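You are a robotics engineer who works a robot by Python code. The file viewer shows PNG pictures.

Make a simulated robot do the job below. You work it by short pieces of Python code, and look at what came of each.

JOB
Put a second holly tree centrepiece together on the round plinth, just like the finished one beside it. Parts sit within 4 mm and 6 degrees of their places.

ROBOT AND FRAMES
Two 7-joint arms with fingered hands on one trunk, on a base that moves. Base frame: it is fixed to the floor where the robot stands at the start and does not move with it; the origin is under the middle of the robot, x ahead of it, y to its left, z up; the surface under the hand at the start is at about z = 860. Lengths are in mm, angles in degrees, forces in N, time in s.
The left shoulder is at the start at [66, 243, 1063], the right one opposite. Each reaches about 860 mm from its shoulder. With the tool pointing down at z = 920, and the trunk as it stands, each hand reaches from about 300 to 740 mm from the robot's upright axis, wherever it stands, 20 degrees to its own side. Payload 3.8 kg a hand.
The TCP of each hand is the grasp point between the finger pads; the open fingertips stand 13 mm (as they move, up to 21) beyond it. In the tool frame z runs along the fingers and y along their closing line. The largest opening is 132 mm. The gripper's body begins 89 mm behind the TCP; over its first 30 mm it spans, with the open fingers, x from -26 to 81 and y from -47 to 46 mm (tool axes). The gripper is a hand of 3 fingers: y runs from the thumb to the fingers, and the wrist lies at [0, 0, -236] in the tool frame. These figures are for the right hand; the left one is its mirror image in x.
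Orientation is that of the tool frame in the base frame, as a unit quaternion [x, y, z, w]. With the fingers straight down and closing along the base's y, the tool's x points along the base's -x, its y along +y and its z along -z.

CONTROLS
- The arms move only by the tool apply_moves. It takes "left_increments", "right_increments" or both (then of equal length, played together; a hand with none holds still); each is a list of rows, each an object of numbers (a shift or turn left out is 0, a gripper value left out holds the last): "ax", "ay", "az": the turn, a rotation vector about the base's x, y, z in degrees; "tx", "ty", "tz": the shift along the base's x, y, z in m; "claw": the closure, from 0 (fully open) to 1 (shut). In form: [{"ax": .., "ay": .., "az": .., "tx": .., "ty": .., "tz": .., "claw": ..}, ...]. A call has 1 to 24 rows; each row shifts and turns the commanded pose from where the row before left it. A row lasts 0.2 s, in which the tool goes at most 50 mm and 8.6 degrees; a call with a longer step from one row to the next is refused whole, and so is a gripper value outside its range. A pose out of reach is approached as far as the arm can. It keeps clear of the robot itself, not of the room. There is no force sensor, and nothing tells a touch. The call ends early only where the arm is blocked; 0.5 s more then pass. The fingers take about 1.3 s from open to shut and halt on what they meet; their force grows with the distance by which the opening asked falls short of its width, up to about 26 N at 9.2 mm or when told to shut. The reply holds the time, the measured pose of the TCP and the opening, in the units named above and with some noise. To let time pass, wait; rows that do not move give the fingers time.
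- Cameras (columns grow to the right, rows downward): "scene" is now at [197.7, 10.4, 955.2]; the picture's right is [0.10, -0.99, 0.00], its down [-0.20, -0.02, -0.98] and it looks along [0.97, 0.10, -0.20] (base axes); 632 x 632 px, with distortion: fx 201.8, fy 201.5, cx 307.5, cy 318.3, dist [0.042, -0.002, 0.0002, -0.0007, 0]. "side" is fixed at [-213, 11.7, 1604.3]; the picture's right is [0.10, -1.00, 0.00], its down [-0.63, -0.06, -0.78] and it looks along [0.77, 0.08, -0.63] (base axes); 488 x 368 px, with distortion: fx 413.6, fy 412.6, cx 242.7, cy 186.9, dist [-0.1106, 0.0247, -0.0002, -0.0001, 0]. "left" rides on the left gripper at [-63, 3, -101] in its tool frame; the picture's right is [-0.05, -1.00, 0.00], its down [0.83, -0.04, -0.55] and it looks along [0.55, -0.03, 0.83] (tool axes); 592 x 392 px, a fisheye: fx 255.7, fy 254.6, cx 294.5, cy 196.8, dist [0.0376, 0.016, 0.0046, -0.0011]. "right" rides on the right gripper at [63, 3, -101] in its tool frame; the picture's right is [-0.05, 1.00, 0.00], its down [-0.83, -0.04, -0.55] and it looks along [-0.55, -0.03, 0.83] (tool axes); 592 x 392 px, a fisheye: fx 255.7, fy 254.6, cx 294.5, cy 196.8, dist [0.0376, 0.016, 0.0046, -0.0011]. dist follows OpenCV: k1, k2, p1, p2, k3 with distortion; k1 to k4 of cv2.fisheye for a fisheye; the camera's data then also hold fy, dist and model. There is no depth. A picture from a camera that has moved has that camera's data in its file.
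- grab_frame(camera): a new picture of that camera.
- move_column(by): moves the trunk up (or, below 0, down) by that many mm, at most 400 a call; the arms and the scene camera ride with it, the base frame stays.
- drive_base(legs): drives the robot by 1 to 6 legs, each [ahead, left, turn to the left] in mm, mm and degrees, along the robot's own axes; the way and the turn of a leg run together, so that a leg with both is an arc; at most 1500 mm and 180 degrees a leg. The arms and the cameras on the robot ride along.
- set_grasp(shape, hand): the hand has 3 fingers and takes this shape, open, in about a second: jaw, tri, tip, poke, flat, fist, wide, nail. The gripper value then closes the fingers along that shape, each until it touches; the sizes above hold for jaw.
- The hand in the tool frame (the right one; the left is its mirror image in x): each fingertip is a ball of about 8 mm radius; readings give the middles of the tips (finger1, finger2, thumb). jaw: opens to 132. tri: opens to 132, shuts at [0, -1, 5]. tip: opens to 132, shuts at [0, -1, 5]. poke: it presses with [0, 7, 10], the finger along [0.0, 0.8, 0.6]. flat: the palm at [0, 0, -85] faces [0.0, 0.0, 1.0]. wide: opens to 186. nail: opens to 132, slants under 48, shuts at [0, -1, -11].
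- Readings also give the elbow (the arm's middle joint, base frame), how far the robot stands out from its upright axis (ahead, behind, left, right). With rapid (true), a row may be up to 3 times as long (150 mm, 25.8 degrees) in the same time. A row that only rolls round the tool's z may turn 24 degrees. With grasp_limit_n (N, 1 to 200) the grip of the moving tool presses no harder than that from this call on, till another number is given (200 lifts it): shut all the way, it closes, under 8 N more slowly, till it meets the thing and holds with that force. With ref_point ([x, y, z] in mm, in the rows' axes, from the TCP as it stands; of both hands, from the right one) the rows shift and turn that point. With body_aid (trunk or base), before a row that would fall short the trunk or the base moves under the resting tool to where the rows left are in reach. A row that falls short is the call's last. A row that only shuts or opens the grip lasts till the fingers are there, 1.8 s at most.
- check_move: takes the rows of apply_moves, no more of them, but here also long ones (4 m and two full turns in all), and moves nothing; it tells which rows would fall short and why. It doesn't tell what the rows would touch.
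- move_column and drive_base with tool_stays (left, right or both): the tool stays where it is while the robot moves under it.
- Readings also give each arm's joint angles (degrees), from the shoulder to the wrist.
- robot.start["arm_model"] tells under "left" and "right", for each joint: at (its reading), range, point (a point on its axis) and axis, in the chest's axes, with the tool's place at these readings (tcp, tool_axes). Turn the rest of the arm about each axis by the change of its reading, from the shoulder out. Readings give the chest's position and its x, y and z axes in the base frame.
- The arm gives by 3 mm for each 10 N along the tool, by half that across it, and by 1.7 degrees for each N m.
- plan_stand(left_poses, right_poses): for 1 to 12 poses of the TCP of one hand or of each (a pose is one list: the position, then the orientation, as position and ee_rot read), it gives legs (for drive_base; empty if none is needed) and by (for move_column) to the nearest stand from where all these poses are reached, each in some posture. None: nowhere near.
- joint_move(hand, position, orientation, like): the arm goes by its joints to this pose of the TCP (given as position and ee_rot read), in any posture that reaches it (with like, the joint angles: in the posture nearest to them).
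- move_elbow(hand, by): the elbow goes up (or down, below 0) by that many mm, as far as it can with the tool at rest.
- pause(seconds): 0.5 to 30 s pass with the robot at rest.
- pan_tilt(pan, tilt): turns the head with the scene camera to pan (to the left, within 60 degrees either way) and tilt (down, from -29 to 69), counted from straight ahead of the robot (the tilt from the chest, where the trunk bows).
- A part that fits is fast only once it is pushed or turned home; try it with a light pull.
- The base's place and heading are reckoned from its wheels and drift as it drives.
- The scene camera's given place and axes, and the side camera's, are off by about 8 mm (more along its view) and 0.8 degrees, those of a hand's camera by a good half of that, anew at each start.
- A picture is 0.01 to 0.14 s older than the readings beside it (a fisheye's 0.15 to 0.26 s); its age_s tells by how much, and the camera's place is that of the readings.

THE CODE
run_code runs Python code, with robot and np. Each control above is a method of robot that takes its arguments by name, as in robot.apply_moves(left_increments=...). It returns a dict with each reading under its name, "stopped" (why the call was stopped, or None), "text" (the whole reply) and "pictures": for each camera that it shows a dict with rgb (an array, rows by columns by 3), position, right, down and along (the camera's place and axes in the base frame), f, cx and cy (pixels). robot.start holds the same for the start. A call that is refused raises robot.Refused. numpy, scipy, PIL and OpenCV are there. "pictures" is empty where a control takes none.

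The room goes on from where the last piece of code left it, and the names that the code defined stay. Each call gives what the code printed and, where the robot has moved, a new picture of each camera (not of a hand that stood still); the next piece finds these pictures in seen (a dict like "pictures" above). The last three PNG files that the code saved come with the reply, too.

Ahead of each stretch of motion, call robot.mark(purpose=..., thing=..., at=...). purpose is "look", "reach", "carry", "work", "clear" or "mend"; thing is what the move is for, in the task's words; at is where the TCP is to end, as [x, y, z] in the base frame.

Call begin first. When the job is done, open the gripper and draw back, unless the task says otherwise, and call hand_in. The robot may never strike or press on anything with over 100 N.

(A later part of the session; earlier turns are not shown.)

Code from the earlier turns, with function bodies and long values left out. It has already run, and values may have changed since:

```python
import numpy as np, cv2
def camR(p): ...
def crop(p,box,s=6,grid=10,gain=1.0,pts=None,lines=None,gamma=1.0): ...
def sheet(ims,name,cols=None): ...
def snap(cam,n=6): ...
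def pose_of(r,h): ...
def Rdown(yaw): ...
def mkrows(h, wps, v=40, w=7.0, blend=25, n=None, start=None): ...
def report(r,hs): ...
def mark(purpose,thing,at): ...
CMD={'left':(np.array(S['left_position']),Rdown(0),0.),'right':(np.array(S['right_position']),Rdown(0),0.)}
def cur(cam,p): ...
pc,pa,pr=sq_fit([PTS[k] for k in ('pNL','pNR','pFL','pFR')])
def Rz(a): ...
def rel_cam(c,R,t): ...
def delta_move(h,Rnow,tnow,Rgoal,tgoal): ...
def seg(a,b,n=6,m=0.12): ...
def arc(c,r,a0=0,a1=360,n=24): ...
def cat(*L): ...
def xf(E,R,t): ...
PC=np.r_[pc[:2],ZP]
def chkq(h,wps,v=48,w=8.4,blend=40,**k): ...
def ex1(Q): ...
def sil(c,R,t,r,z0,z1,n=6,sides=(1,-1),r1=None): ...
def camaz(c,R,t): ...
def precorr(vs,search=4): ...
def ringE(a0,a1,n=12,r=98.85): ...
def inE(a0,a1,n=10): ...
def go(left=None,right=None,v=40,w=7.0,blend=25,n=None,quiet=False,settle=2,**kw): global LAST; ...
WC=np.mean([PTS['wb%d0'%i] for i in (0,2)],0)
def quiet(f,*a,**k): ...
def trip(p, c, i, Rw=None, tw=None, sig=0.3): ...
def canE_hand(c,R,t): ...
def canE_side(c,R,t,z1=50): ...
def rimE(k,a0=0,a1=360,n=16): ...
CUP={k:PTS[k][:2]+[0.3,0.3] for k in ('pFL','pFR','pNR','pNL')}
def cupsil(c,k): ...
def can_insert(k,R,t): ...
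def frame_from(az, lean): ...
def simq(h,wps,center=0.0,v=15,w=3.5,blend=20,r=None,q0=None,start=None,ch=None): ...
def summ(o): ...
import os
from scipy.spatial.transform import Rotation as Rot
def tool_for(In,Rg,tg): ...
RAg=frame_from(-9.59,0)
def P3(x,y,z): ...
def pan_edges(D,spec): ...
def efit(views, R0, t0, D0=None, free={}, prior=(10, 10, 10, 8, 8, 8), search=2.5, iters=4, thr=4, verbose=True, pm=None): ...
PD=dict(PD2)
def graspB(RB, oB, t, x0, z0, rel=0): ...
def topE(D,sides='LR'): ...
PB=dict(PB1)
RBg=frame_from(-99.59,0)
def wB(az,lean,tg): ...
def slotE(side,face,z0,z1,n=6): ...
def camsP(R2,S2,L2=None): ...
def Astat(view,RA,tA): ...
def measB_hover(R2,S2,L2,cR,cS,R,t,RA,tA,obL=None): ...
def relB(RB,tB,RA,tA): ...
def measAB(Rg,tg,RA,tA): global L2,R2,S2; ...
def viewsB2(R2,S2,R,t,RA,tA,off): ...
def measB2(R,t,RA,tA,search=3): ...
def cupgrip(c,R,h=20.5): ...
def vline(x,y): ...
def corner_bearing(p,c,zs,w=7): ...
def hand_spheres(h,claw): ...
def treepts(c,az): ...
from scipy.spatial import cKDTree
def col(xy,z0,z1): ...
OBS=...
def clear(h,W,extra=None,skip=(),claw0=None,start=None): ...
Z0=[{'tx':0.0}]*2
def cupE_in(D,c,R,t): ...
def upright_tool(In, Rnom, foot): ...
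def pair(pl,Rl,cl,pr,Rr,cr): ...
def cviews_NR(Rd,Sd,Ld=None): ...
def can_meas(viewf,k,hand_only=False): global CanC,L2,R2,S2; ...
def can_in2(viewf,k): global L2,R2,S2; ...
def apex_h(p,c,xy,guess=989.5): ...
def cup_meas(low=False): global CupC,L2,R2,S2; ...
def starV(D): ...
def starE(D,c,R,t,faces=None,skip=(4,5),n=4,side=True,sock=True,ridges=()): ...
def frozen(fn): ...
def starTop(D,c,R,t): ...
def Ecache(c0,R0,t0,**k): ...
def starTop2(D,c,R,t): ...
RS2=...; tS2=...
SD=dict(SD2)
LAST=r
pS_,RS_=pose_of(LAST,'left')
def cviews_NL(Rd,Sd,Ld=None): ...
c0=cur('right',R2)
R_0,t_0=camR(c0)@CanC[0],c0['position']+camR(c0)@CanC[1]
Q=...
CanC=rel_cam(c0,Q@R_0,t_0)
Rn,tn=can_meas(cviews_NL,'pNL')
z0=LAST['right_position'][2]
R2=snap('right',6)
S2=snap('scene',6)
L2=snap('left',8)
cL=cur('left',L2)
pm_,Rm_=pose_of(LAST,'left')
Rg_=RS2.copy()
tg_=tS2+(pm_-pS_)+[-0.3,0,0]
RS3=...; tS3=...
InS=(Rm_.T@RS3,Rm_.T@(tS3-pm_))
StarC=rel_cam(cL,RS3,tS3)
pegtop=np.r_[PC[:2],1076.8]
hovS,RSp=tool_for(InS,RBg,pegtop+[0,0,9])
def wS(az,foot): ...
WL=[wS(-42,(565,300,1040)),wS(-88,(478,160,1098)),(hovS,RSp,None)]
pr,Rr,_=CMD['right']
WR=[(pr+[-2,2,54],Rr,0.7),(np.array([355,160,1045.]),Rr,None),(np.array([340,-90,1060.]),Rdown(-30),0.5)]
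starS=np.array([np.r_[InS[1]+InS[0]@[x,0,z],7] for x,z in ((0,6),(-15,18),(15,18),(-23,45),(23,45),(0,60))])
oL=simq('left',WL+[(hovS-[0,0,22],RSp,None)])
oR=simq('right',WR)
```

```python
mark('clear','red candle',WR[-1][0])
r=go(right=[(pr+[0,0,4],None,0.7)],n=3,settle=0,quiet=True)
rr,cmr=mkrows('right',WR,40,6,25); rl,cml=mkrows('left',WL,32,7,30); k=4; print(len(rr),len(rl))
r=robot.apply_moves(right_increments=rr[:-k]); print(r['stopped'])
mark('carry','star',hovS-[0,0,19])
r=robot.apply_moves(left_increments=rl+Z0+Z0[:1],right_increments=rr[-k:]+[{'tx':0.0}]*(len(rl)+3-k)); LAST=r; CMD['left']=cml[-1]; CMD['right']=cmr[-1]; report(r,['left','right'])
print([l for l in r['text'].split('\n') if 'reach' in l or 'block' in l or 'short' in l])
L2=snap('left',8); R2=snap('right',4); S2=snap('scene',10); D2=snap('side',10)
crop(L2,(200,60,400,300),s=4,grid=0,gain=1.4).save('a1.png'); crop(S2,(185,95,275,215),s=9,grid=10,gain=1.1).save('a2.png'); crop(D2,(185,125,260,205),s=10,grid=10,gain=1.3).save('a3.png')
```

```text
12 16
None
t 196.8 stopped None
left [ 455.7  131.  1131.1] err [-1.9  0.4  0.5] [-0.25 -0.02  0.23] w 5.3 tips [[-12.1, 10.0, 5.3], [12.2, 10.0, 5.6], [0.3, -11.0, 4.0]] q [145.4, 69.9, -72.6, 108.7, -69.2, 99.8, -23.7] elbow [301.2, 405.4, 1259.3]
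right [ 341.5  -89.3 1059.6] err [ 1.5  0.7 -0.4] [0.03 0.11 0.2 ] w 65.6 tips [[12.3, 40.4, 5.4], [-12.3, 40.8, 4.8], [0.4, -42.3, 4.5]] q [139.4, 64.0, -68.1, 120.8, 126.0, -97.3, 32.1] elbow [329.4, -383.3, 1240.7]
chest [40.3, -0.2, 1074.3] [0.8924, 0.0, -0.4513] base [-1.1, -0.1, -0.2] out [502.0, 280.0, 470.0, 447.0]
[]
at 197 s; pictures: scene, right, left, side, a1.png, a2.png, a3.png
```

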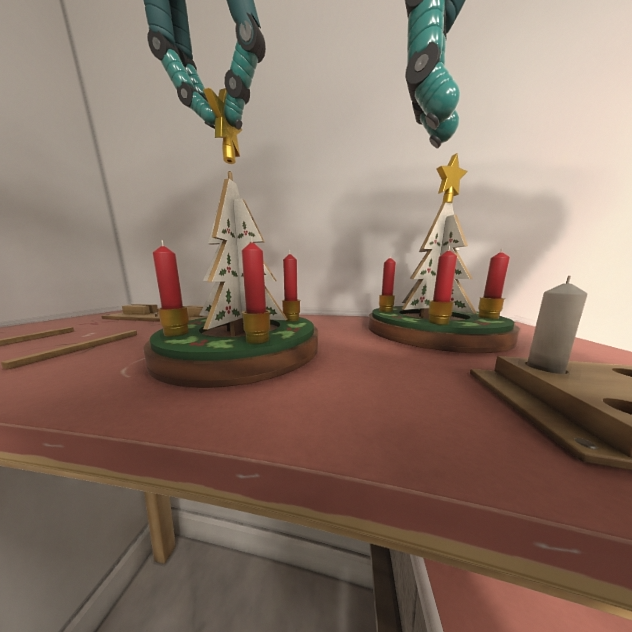

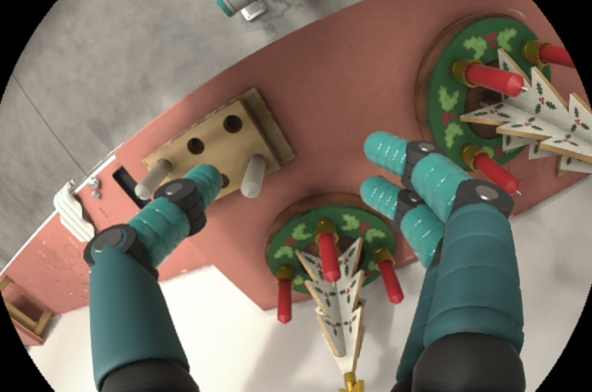

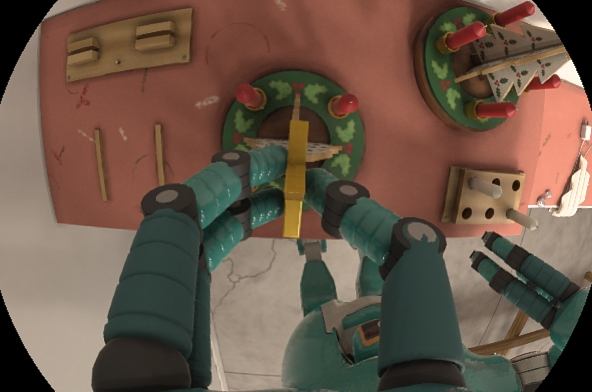

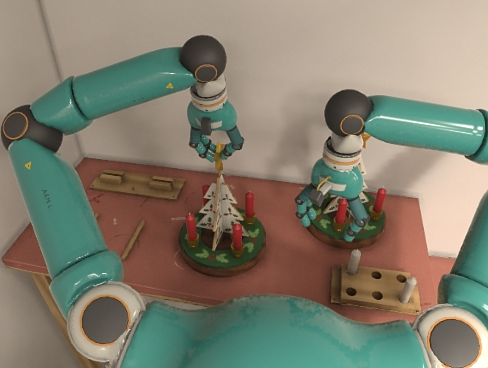

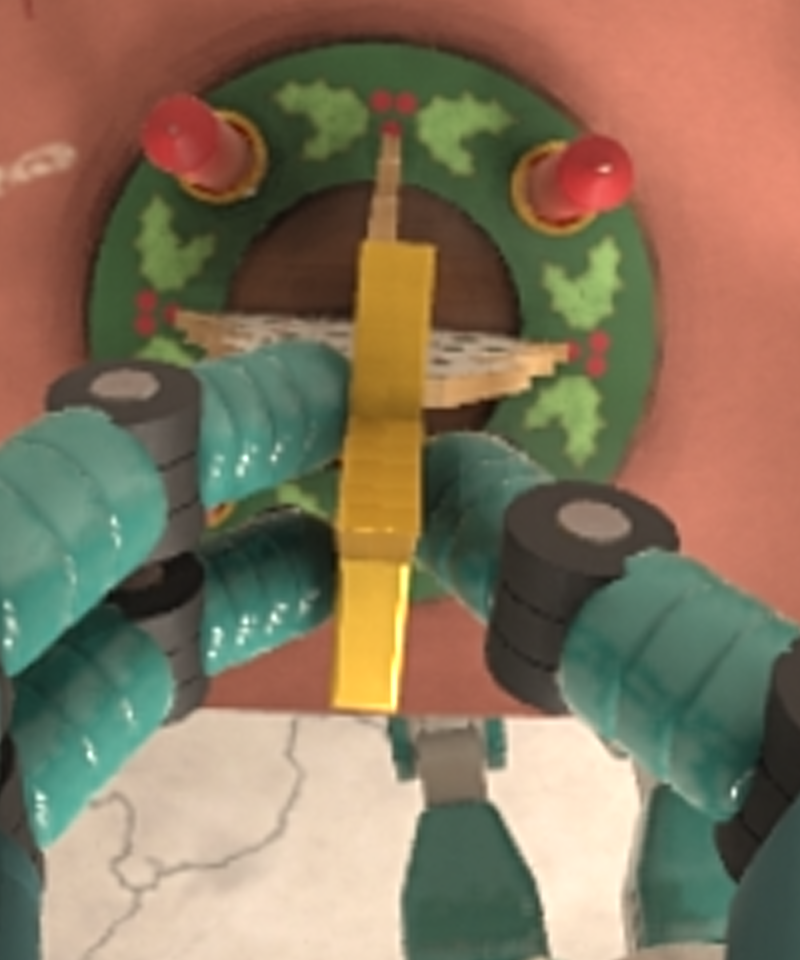

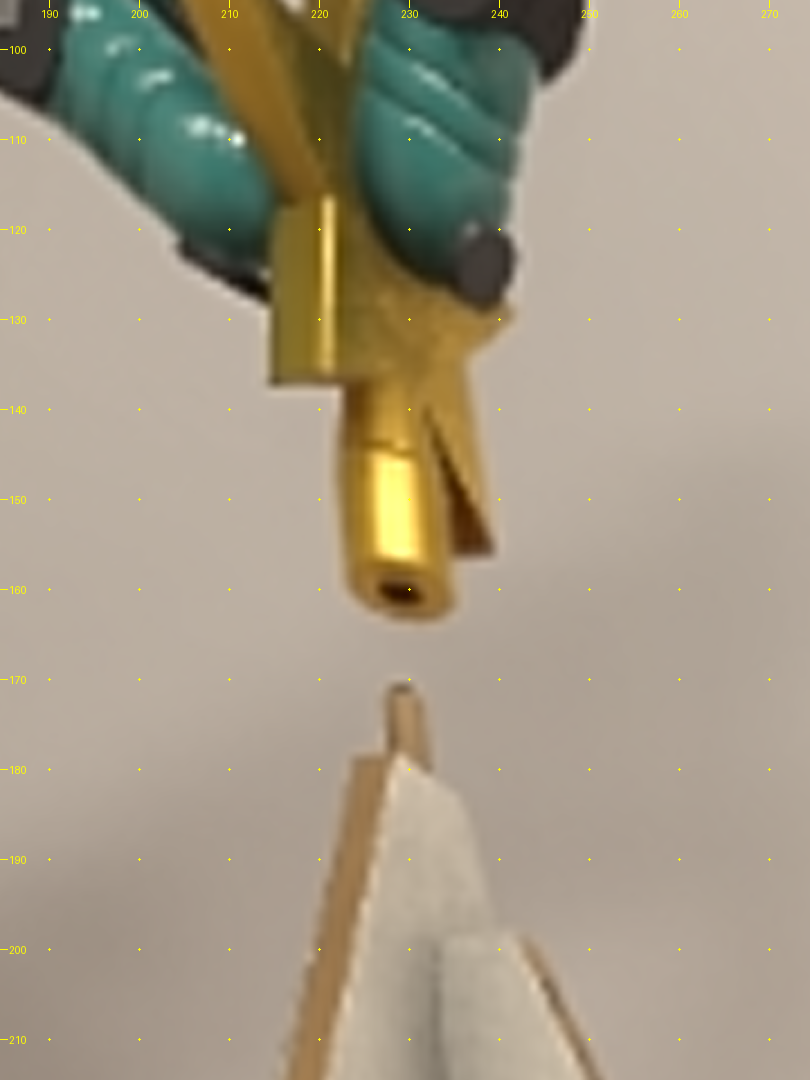

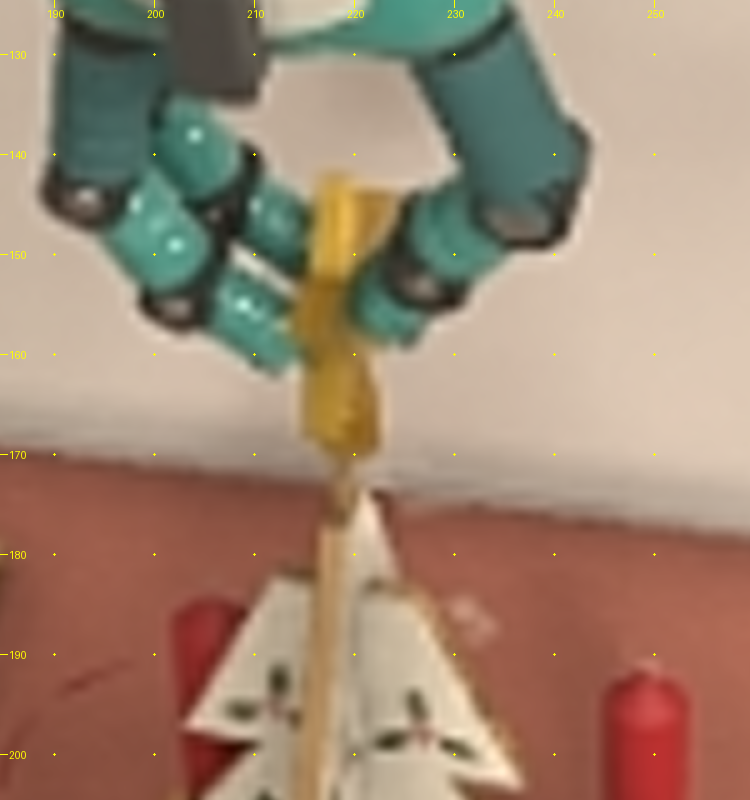

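```python
RAB=RBg.T@RAg
def treeE(specB,specA): return cat(pan_edges(PB,specB),xf(pan_edges(PD,specA),RAB,0)) if specA else pan_edges(PB,specB)
def pegE(c,R,t): return sil(c,R,t,2.5,148.5,155,4)
tT0=np.r_[PC[:2],920.1]
def tree_meas(S2,L2,D2,R2=None,peg=True,draw=True):
    cS=cur('scene',S2); cL=cur('left',L2); cD=cur('side',D2)
    vs=[dict(p=S2,c=cS,se=cat(ringE(135,255,20),cupsil(cS,'pNR'),cupsil(cS,'pNL'),cupsil(cS,'pFR')),sig=(1,0.2),box=(195,160,290,335)),
        dict(p=L2,c=cL,se=cat(ringE(-100,95,26),inE(-60,60,10)),sp=trip(L2,cL,0)+trip(L2,cL,1)+trip(L2,cL,3),sig=(1.5,0.3),box=(215,60,375,215),gain=1.4),
        dict(p=D2,c=cD,se=cat(ringE(110,260,20),cupsil(cD,'pNR'),cupsil(cD,'pNL')),sig=(2,0.1),box=(180,160,265,275))]
    vs=quiet(precorr,vs)
    vs[0]['oe']=lambda D,c,R,t:cat(treeE('s1Rf s1Rb s2Rf s2Rb s3Rf s3Rb b2Rb b1Rb','s3Rf s3Rb b3Rf s1Lf s2Lf'),seg(P3(-7,3,146.7),P3(-14,3,132),4),*([pegE(c,R,t)] if peg else []))
    vs[1]['oe']=lambda D,c,R,t:treeE('s1Lf s1Lb s2Lf s2Lb','s1Rf s2Rf s3Rf s1Rb s2Rb s3Rb b1Rb s1Lb e3Rx')
    vs[2]['oe']=lambda D,c,R,t:treeE('s1Rf s1Rb s2Rf s2Rb s3Rf s3Rb','s3Rf s3Lf s2Rf s2Lf b3Rf b3Lf')
    if not draw:
        for v in vs: v['box']=None
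    R,t,_,cs=efit(vs,RBg,tT0,prior=(0.5,0.5,0.7,0.7,0.7,0.7),search=2,iters=5)
    print('tree',(Rz(pa).T@(t-tT0)).round(2),'rot',(Rz(pa).T@np.degrees(Rot.from_matrix(R@RBg.T).as_rotvec())).round(2),'peg top',(t+R@[0,0,156.7]).round(2))
    return R,t,cs,vs
RT,tT,csT,vsT=tree_meas(S2,L2,D2)
print('apex over wreath',[round(apex_h(S2,csT[0],CUP[k])-WC[2],1) for k in ('pNL','pNR','pFR')])
```

```text
rms 0.85 sd [0.17 0.12 0.23 0.1  0.14 0.11] {}
tree [0.29 0.28 0.21] rot [-0.15 -0.14 -0.14] peg top [ 460.36  132.19 1077.01]
apex over wreath [np.float64(98.3), np.float64(98.9), np.float64(98.7)]
at 197 s; pictures: a1.png, a2.png, a3.png
```

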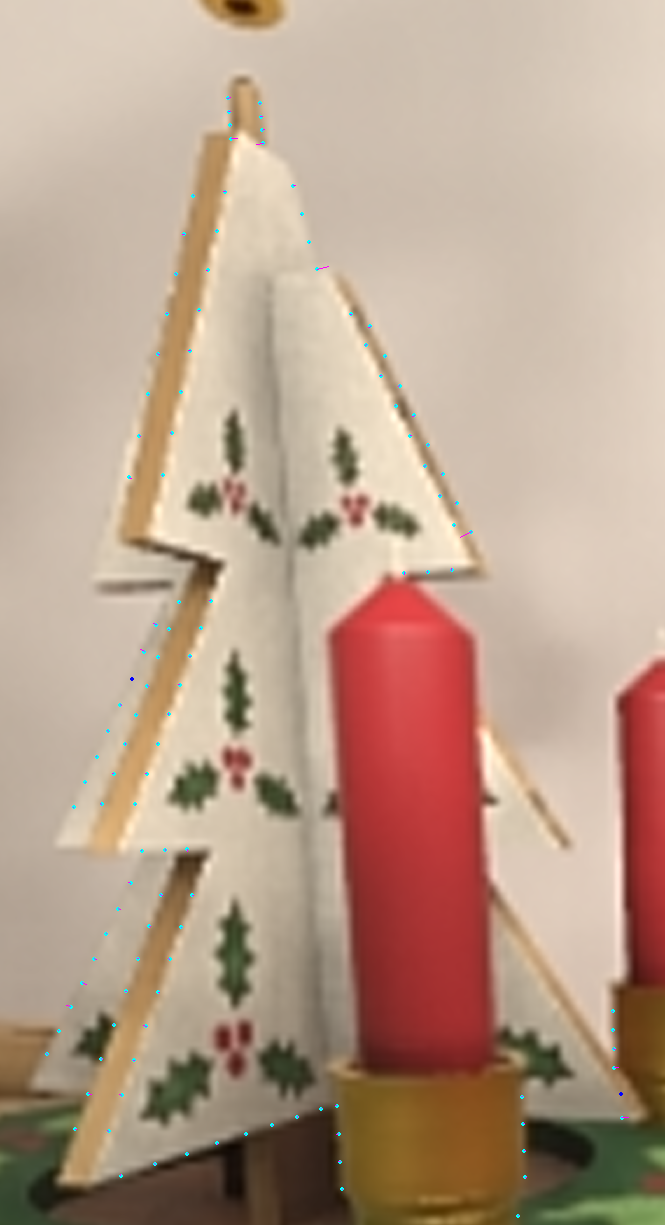

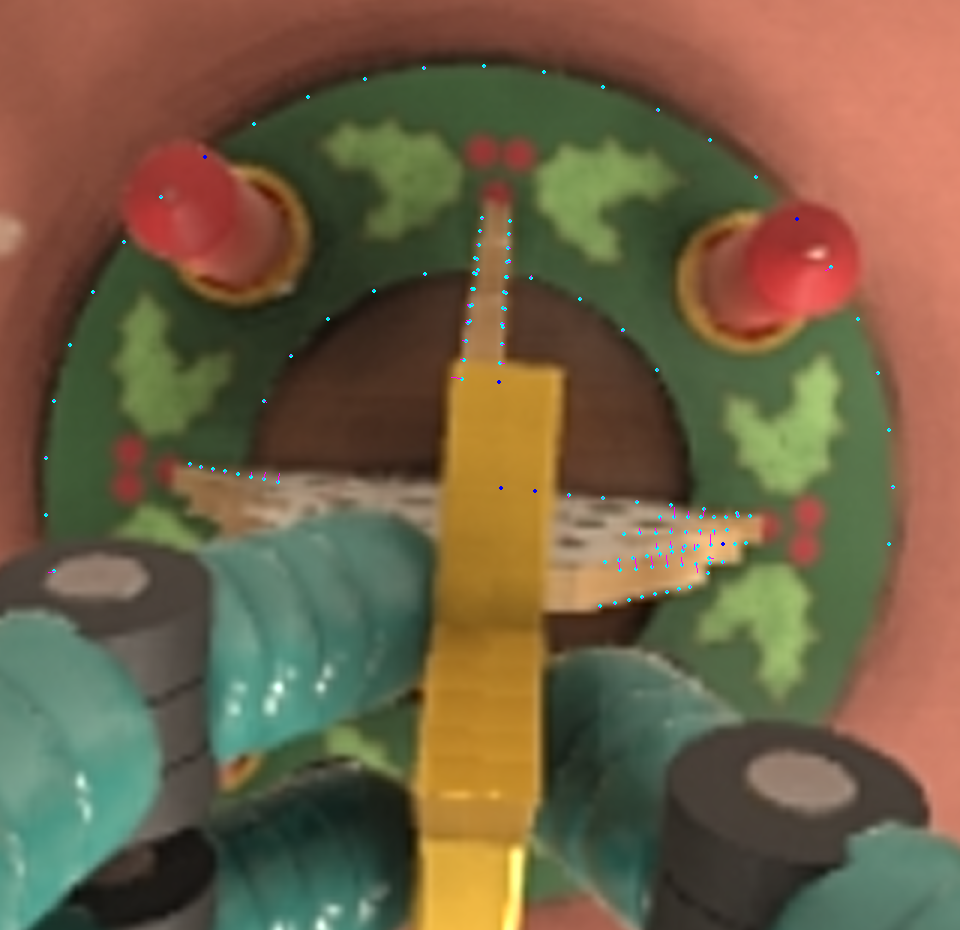

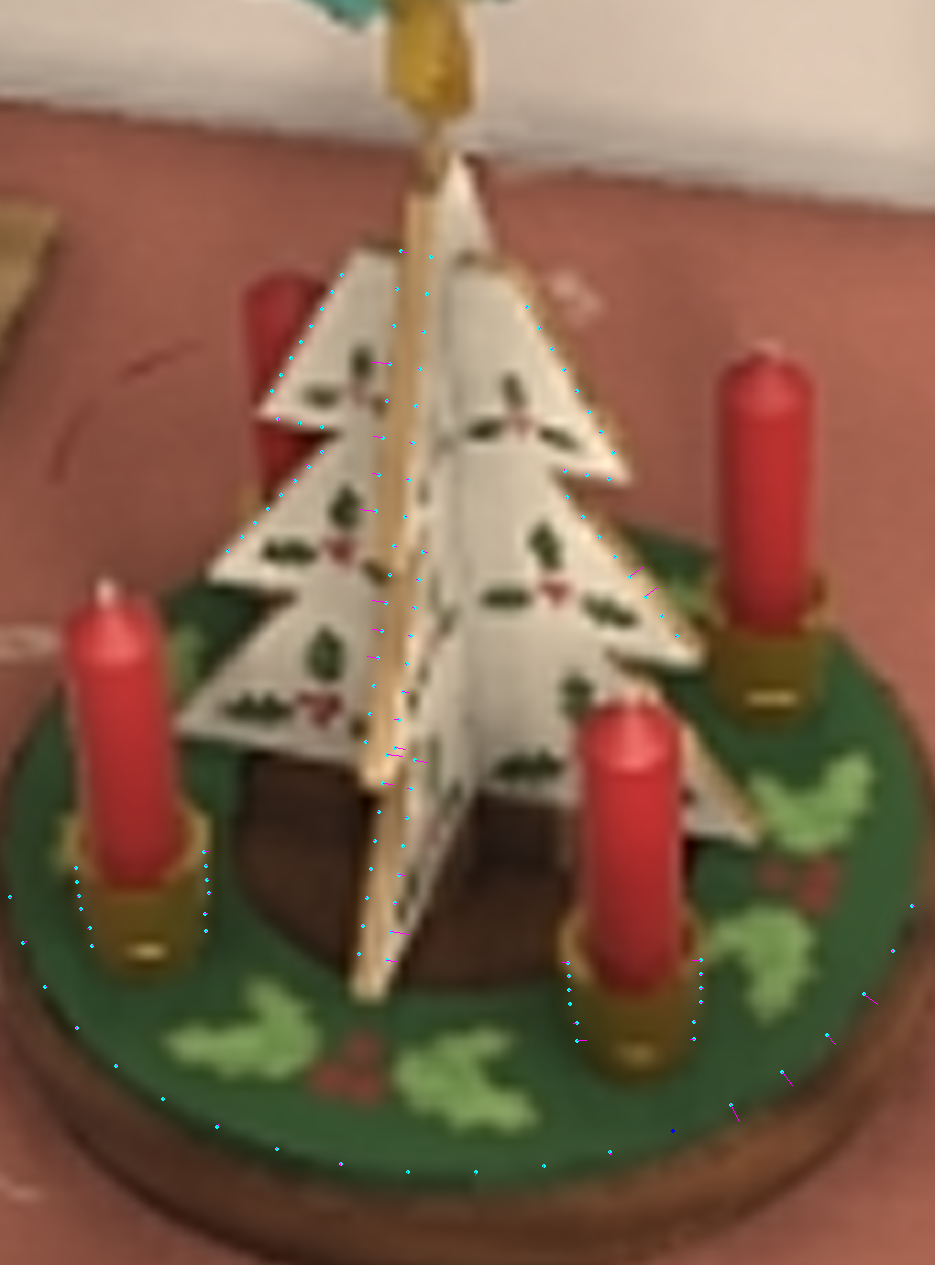

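```python
def starScene(D,c,R,t):
    V=starV(D); h=np.array([0,D['h'],0]); a=camaz(c,R,t)
    return cat(seg(V[6]-h,V[7]-h,4,0.15),seg(V[3]+h,V[4]+h,5,0.15),seg(V[2]+h,V[3]+h,2,0.3),seg(V[6]-h,V[6]+h,2,0.3),seg(V[4]-h*0.3,V[4]+h,2,0.3),
               arc([0,0,0],D['rs'],a+95,a+265,9),sil(c,R,t,D['rs'],1.5,9,4,(-1,)),sil(c,R,t,D['rs'],0.5,3,2,(1,)),arc([0,0,0],D['rh'],0,360,12))
SD.setdefault('rh',3.0)
def star_meas(S2,L2,D2,cs,free={},low=False):
    global StarC,SD
    cS,cL,cD=cs
    R,t=camR(cL)@StarC[0],cL['position']+camR(cL)@StarC[1]
    st=xf(cat(treeE('s3Rf s3Rb','s3Rf s3Rb'),seg(P3(-7,3,146.7),P3(-14,3,132),4)),RT,tT)
    vs=[dict(p=S2,c=cS,oe=(lambda D,c,R,t:tuple(x[:-12] for x in starScene(D,c,R,t))) if low else starScene,se=st,sig=(0.2,0.04),box=(205,110,255,200),gain=1.1),
        dict(p=L2,c=cL,oe=starTop2,se=xf(treeE('s1Lf s1Lb','s1Lb s3Rf'),RT,tT),sig=(0.3,0.08),box=(270,110,325,250),gain=1.3),
        dict(p=D2,c=cD,oe=lambda D,c,R,t:sil(c,R,t,D['rs'],1,7,3),se=xf(treeE('s3Rb','s3Rf s3Lf'),RT,tT),sig=(0.3,0.03),box=(200,138,240,200))]
    R,t,D,cs=efit(vs,R,t,SD,free=free,prior=(3,3,3,2,2,2),search=2.5,iters=6)
    SD=D; StarC=rel_cam(cs[1],R,t); peg=tT+RT@[0,0,156.7]
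    print('socket - peg top',(Rz(pa).T@(t-peg)).round(2),'over B top %.2f'%(t[2]-(tT[2]+146.7)),'rot',(Rz(pa).T@np.degrees(Rot.from_matrix(R@RBg.T).as_rotvec())).round(2))
    return R,t
RS4,tS4=star_meas(S2,L2,D2,csT,free={'zc':1.5,'rs':0.5,'rh':0.5})
```

```text
rms 0.90 sd [0.33 0.21 0.28 0.28 0.37 0.18] {'zc': (np.float64(37.39), np.float64(0.22)), 'rs': (np.float64(6.17), np.float64(0.15)), 'rh': (np.float64(2.29), np.float64(0.21))}
socket - peg top [-1.65 -2.39  8.22] over B top 18.22 rot [-0.33  0.21  0.85]
at 197 s; pictures: a1.png, a2.png, a3.png
```

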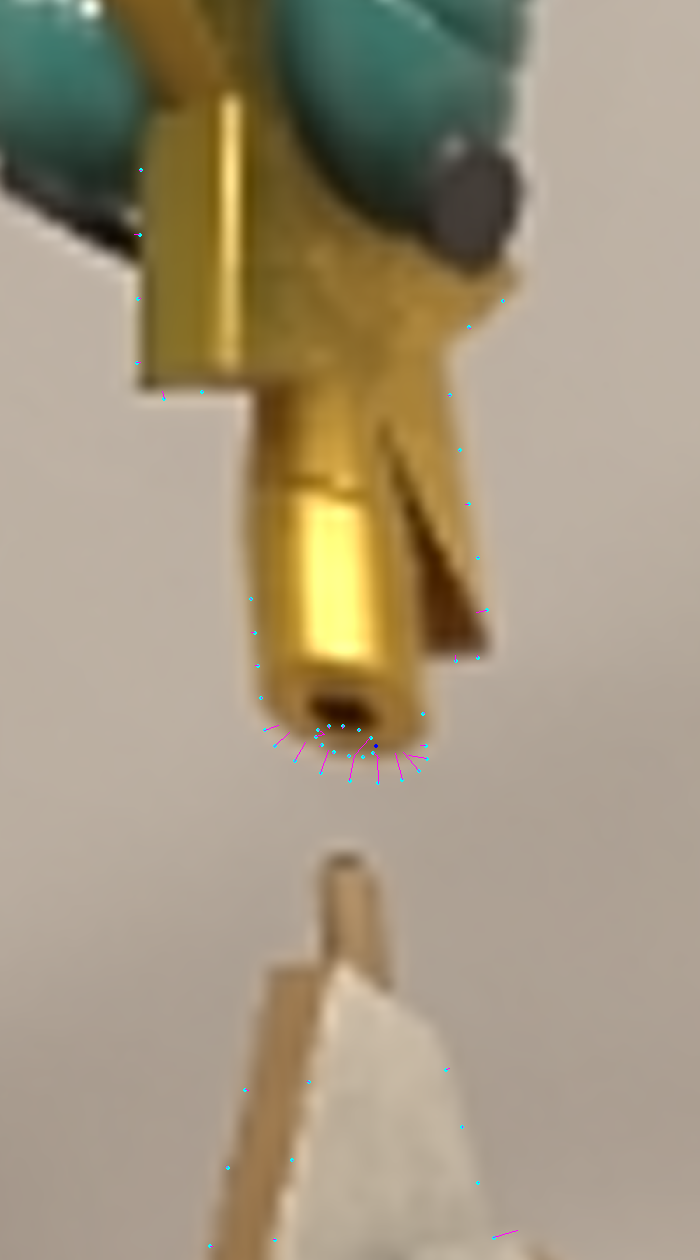

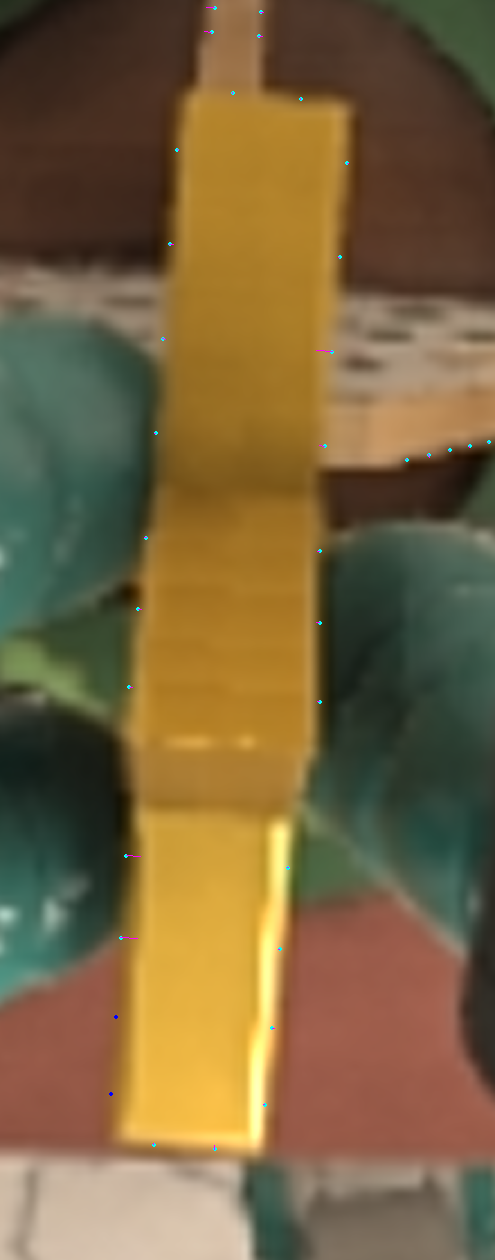

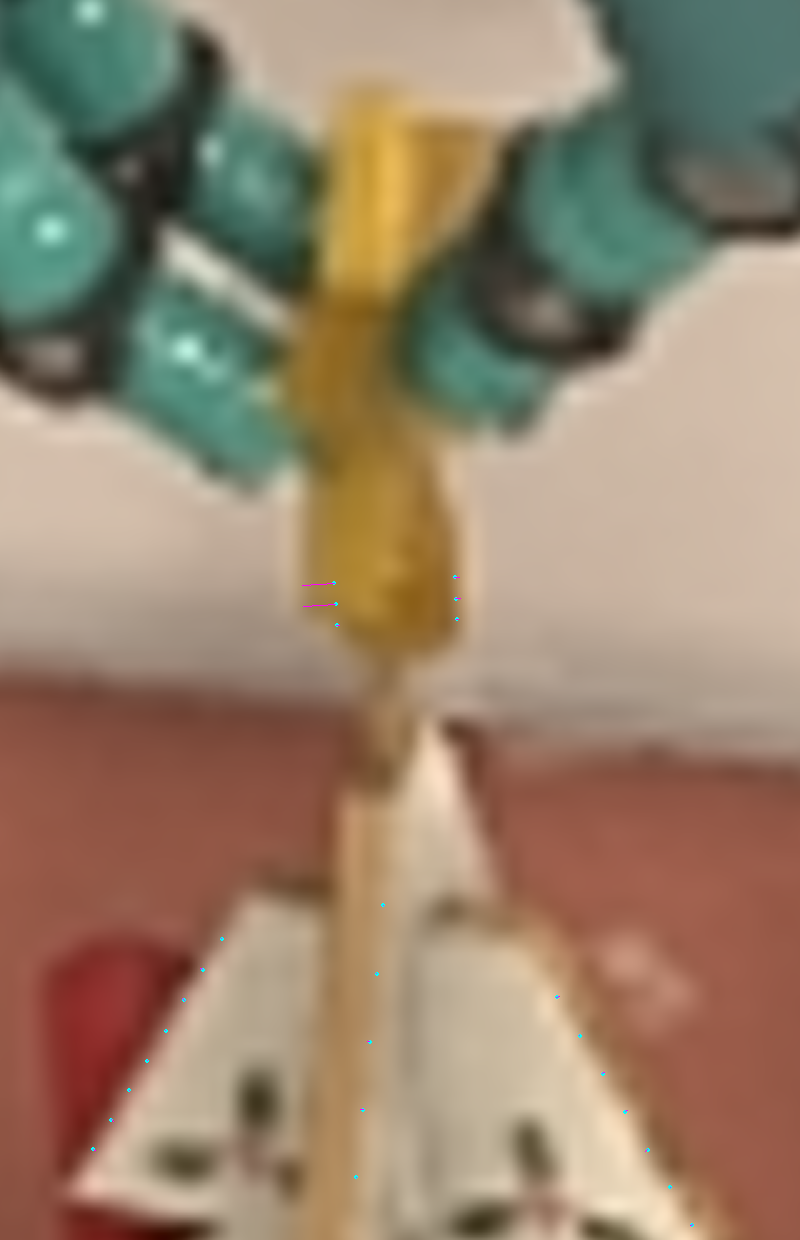

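```python
StarC=(StarC[0],StarC[1]+StarC[0][:,2]*2.3); SD.update(zc=SD['zc']-2.3,rs=6.3,rh=2.6)
RS4,tS4=star_meas(S2,L2,D2,csT,free={'zc':1.0,'rs':0.5,'rh':0.5,'h':0.3})
os.remove('a3.png')
```

```text
rms 0.73 sd [0.31 0.18 0.25 0.25 0.35 0.2 ] {'zc': (np.float64(35.53), np.float64(0.2)), 'rs': (np.float64(6.29), np.float64(0.12)), 'rh': (np.float64(2.36), np.float64(0.15)), 'h': (np.float64(3.96), np.float64(0.04))}
socket - peg top [-1.83 -2.47 10.12] over B top 20.12 rot [-0.41  0.49  1.2 ]
at 197 s; pictures: a1.png, a2.png
```

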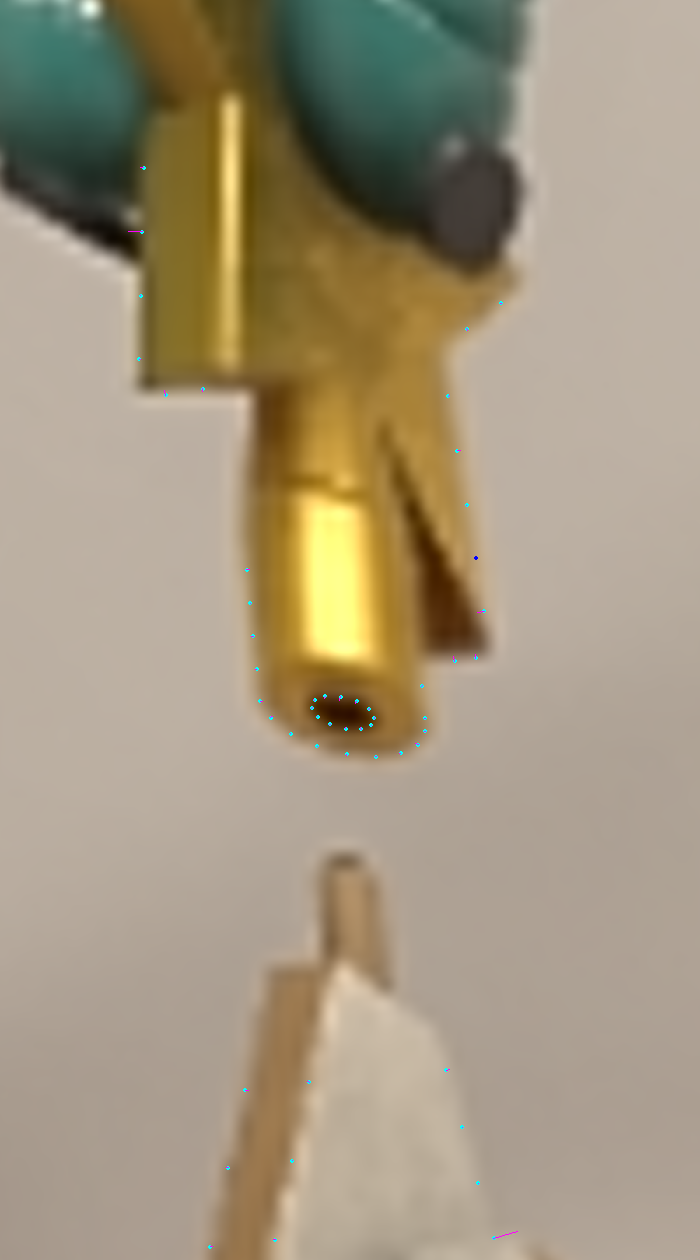

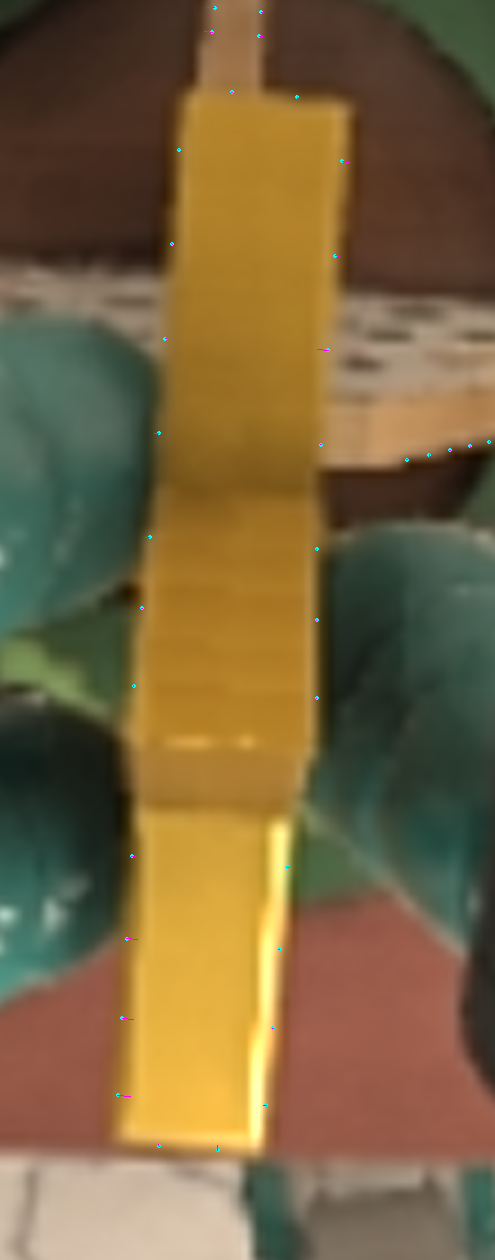

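```python
peg=tT+RT@[0,0,156.7]
p,R=delta_move('left',RS4,tS4,RT,peg+[0,0,2.0]); print(p-CMD['left'][0])
r=go(left=[(p+[0,0,3.5],R,None),(p,R,None)],n=3,blend=2,settle=3)
def all_meas(low=False):
    global L2,S2,D2,RT,tT,csT
    L2=snap('left',8); S2=snap('scene',10); D2=snap('side',8)
    RT,tT,csT,_=tree_meas(S2,L2,D2,peg=not low,draw=False)
    return star_meas(S2,L2,D2,csT,low=low)
RS4,tS4=all_meas(); os.remove('a2.png')
```

```text
[ 1.71402741  2.03639859 -8.13075065]
t 198.1 stopped None
left [ 459.   132.9 1121.5] err [-0.3  0.3 -1. ] [-0.31  0.18  0.07] w 5.3 tips [[-12.1, 10.0, 5.3], [12.2, 10.0, 5.6], [0.3, -11.0, 4.0]] q [144.1, 70.8, -72.4, 110.2, -70.2, 98.5, -25.0] elbow [299.2, 411.3, 1253.8]
chest [40.3, -0.3, 1074.3] [0.8924, 0.0, -0.4513] base [-1.1, -0.1, -0.2] out [503.0, 280.0, 475.0, 447.0]
rms 0.88 sd [0.18 0.12 0.23 0.1  0.14 0.12] {}
tree [0.35 0.28 0.11] rot [-0.15 -0.1  -0.27] peg top [ 460.52  132.15 1076.91]
rms 0.81 sd [0.31 0.18 0.24 0.26 0.36 0.19] {}
socket - peg top [0.2  0.17 1.78] over B top 11.78 rot [-0.48  0.27  0.06]
at 198 s; pictures: scene, left, side, a1.png, a3.png
```

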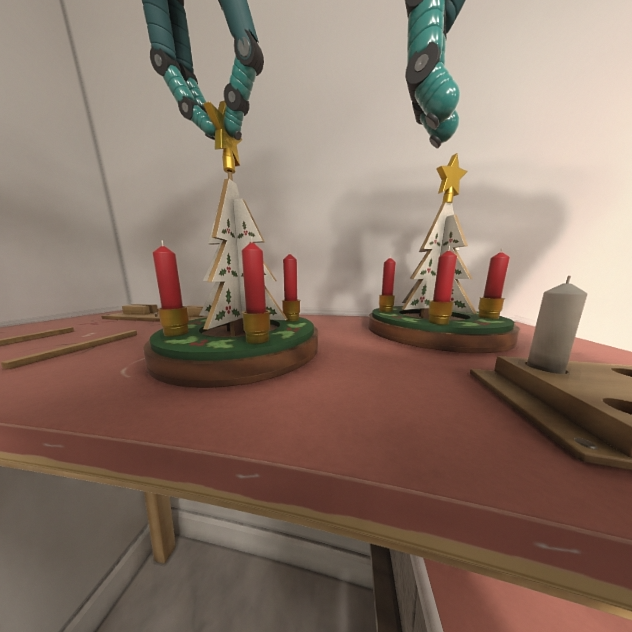

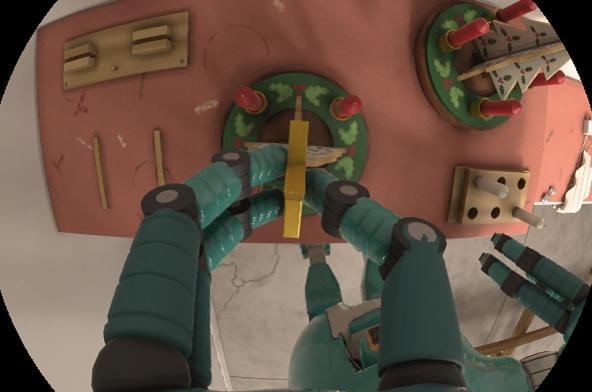

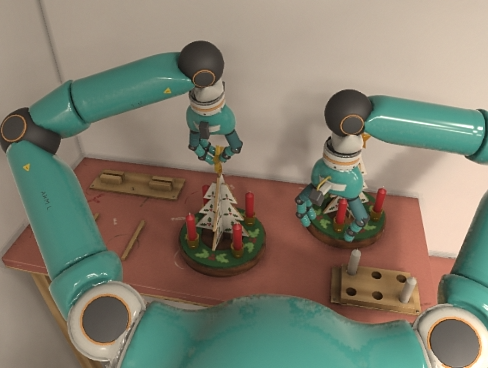

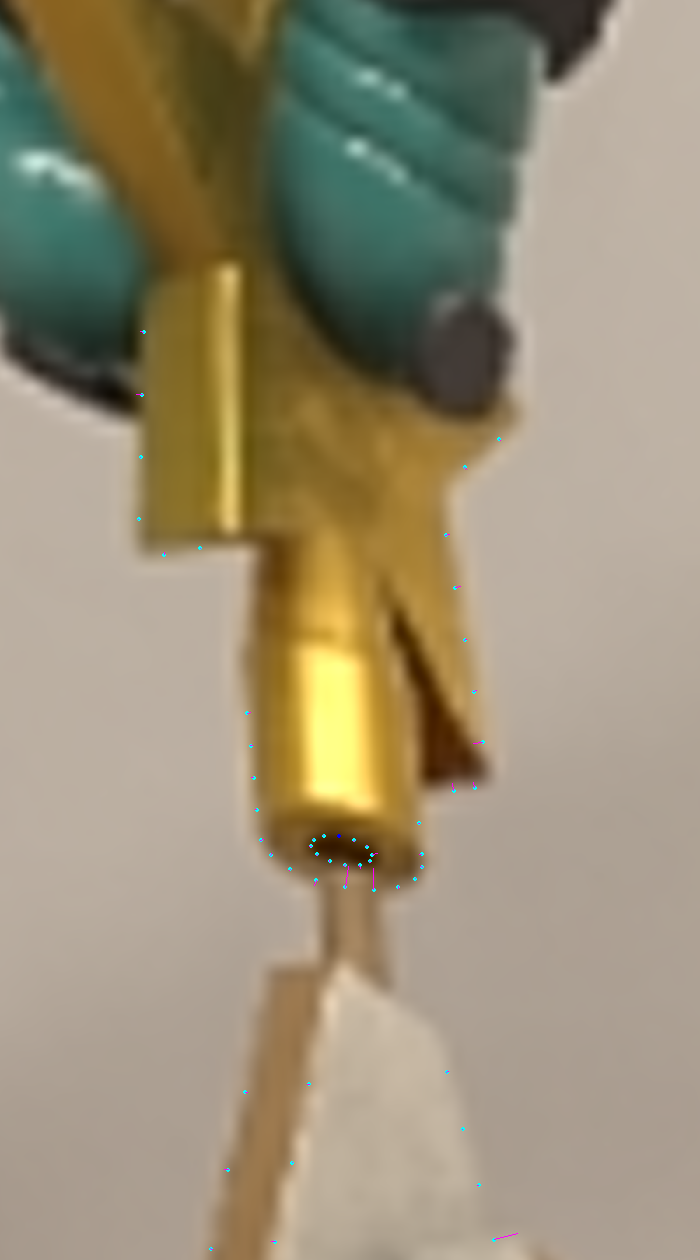

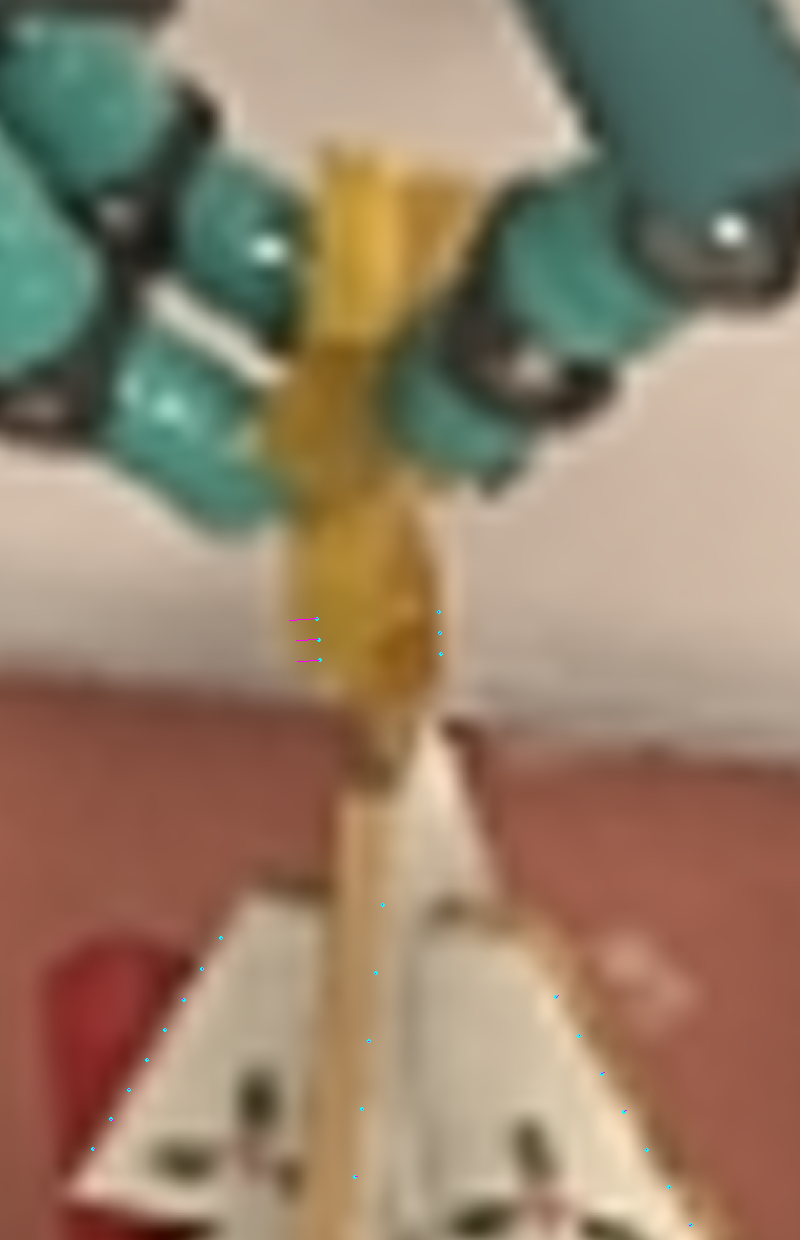

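```python
p,R,_=CMD['left']
mark('work','star',p-[0,0,14])
r=go(left=[(p+[0,-0.1,-6],R,None)],n=3,settle=2)
def star_low():
    global L2,S2,D2,RT,tT,csT,StarC
    L2=snap('left',8); S2=snap('scene',10); D2=snap('side',8)
    RT,tT,csT,_=tree_meas(S2,L2,D2,peg=False,draw=False)
    cS,cL,cD=csT; R,t=camR(cL)@StarC[0],cL['position']+camR(cL)@StarC[1]
    def sc(D,c,R,t):
        V=starV(D); h=np.array([0,D['h'],0])
        return cat(seg(V[6]-h,V[7]-h,4,0.15),seg(V[3]+h,V[4]+h,5,0.15),seg(V[2]+h,V[3]+h,2,0.3),seg(V[6]-h,V[6]+h,3,0.25),seg(V[4]-h*0.3,V[4]+h,2,0.3),sil(c,R,t,D['rs'],3,9,4,(-1,)))
    vs=[dict(p=S2,c=cS,oe=sc,se=xf(treeE('s3Rf s3Rb','s3Rf s3Rb'),RT,tT),sig=(0.2,0.04),box=(205,110,255,200),gain=1.1),
        dict(p=L2,c=cL,oe=starTop2,se=xf(treeE('s1Lf s1Lb','s1Lb s3Rf'),RT,tT),sig=(0.3,0.08))]
    R,t,D,cs=efit(vs,R,t,SD,prior=(3,3,3,2,2,2),search=2.5,iters=6); StarC=rel_cam(cs[1],R,t)
    print('socket - B top',(Rz(pa).T@(t-tT-RT@[0,0,146.7])).round(2),'rot',(Rz(pa).T@np.degrees(Rot.from_matrix(R@RBg.T).as_rotvec())).round(2)); return R,t
RS5,tS5=star_low(); gap=tS5[2]-tT[2]-146.7
if gap<7.5:
    p,R,_=CMD['left']; r=go(left=[(p-[0,0,gap+3.0],R,None)],n=3,settle=2); RS5,tS5=star_low()
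```

```text
t 199.2 stopped None
left [ 458.4  132.3 1116.1] err [-0.9 -0.2 -0.4] [-0.31  0.18  0.07] w 5.4 tips [[-11.8, 9.2, 5.6], [12.2, 10.0, 5.6], [0.3, -11.0, 4.0]] q [143.6, 71.0, -72.5, 111.1, -70.6, 97.9, -24.6] elbow [300.2, 413.9, 1252.3]
chest [40.3, -0.3, 1074.3] [0.8924, 0.0, -0.4513] base [-1.1, -0.1, -0.2] out [503.0, 280.0, 476.0, 447.0]
rms 0.86 sd [0.18 0.12 0.23 0.1  0.14 0.12] {}
tree [0.38 0.32 0.15] rot [-0.16 -0.16 -0.2 ] peg top [ 460.42  132.26 1076.95]
rms 0.82 sd [0.32 0.22 0.26 0.29 0.38 0.18] {}
socket - B top [ 0.61 -0.09  6.33] rot [-0.73 -0.65 -0.68]
t 200.6 stopped None
left [ 458.2  132.  1110.3] err [-1.1 -0.5  3.2] [-0.01 -0.32  0.12] w 5.1 tips [[-11.8, 9.2, 5.6], [12.2, 10.0, 5.6], [0.3, -11.0, 4.0]] q [143.0, 71.2, -72.5, 112.2, -71.4, 97.3, -24.0] elbow [301.7, 414.6, 1250.4]
chest [39.9, -0.4, 1074.3] [0.8925, 0.0, -0.451] base [-1.1, -0.1, -0.2] out [502.0, 280.0, 477.0, 448.0]
rms 0.91 sd [0.18 0.12 0.23 0.1  0.14 0.12] {}
tree [0.62 0.48 0.05] rot [-0.12 -0.09 -0.19] peg top [ 460.83  132.21 1076.85]
rms 0.85 sd [0.32 0.22 0.26 0.29 0.39 0.17] {}
socket - B top [0.87 0.34 1.59] rot [-0.71 -0.4  -0.85]
at 201 s; pictures: scene, left, side, a1.png
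```

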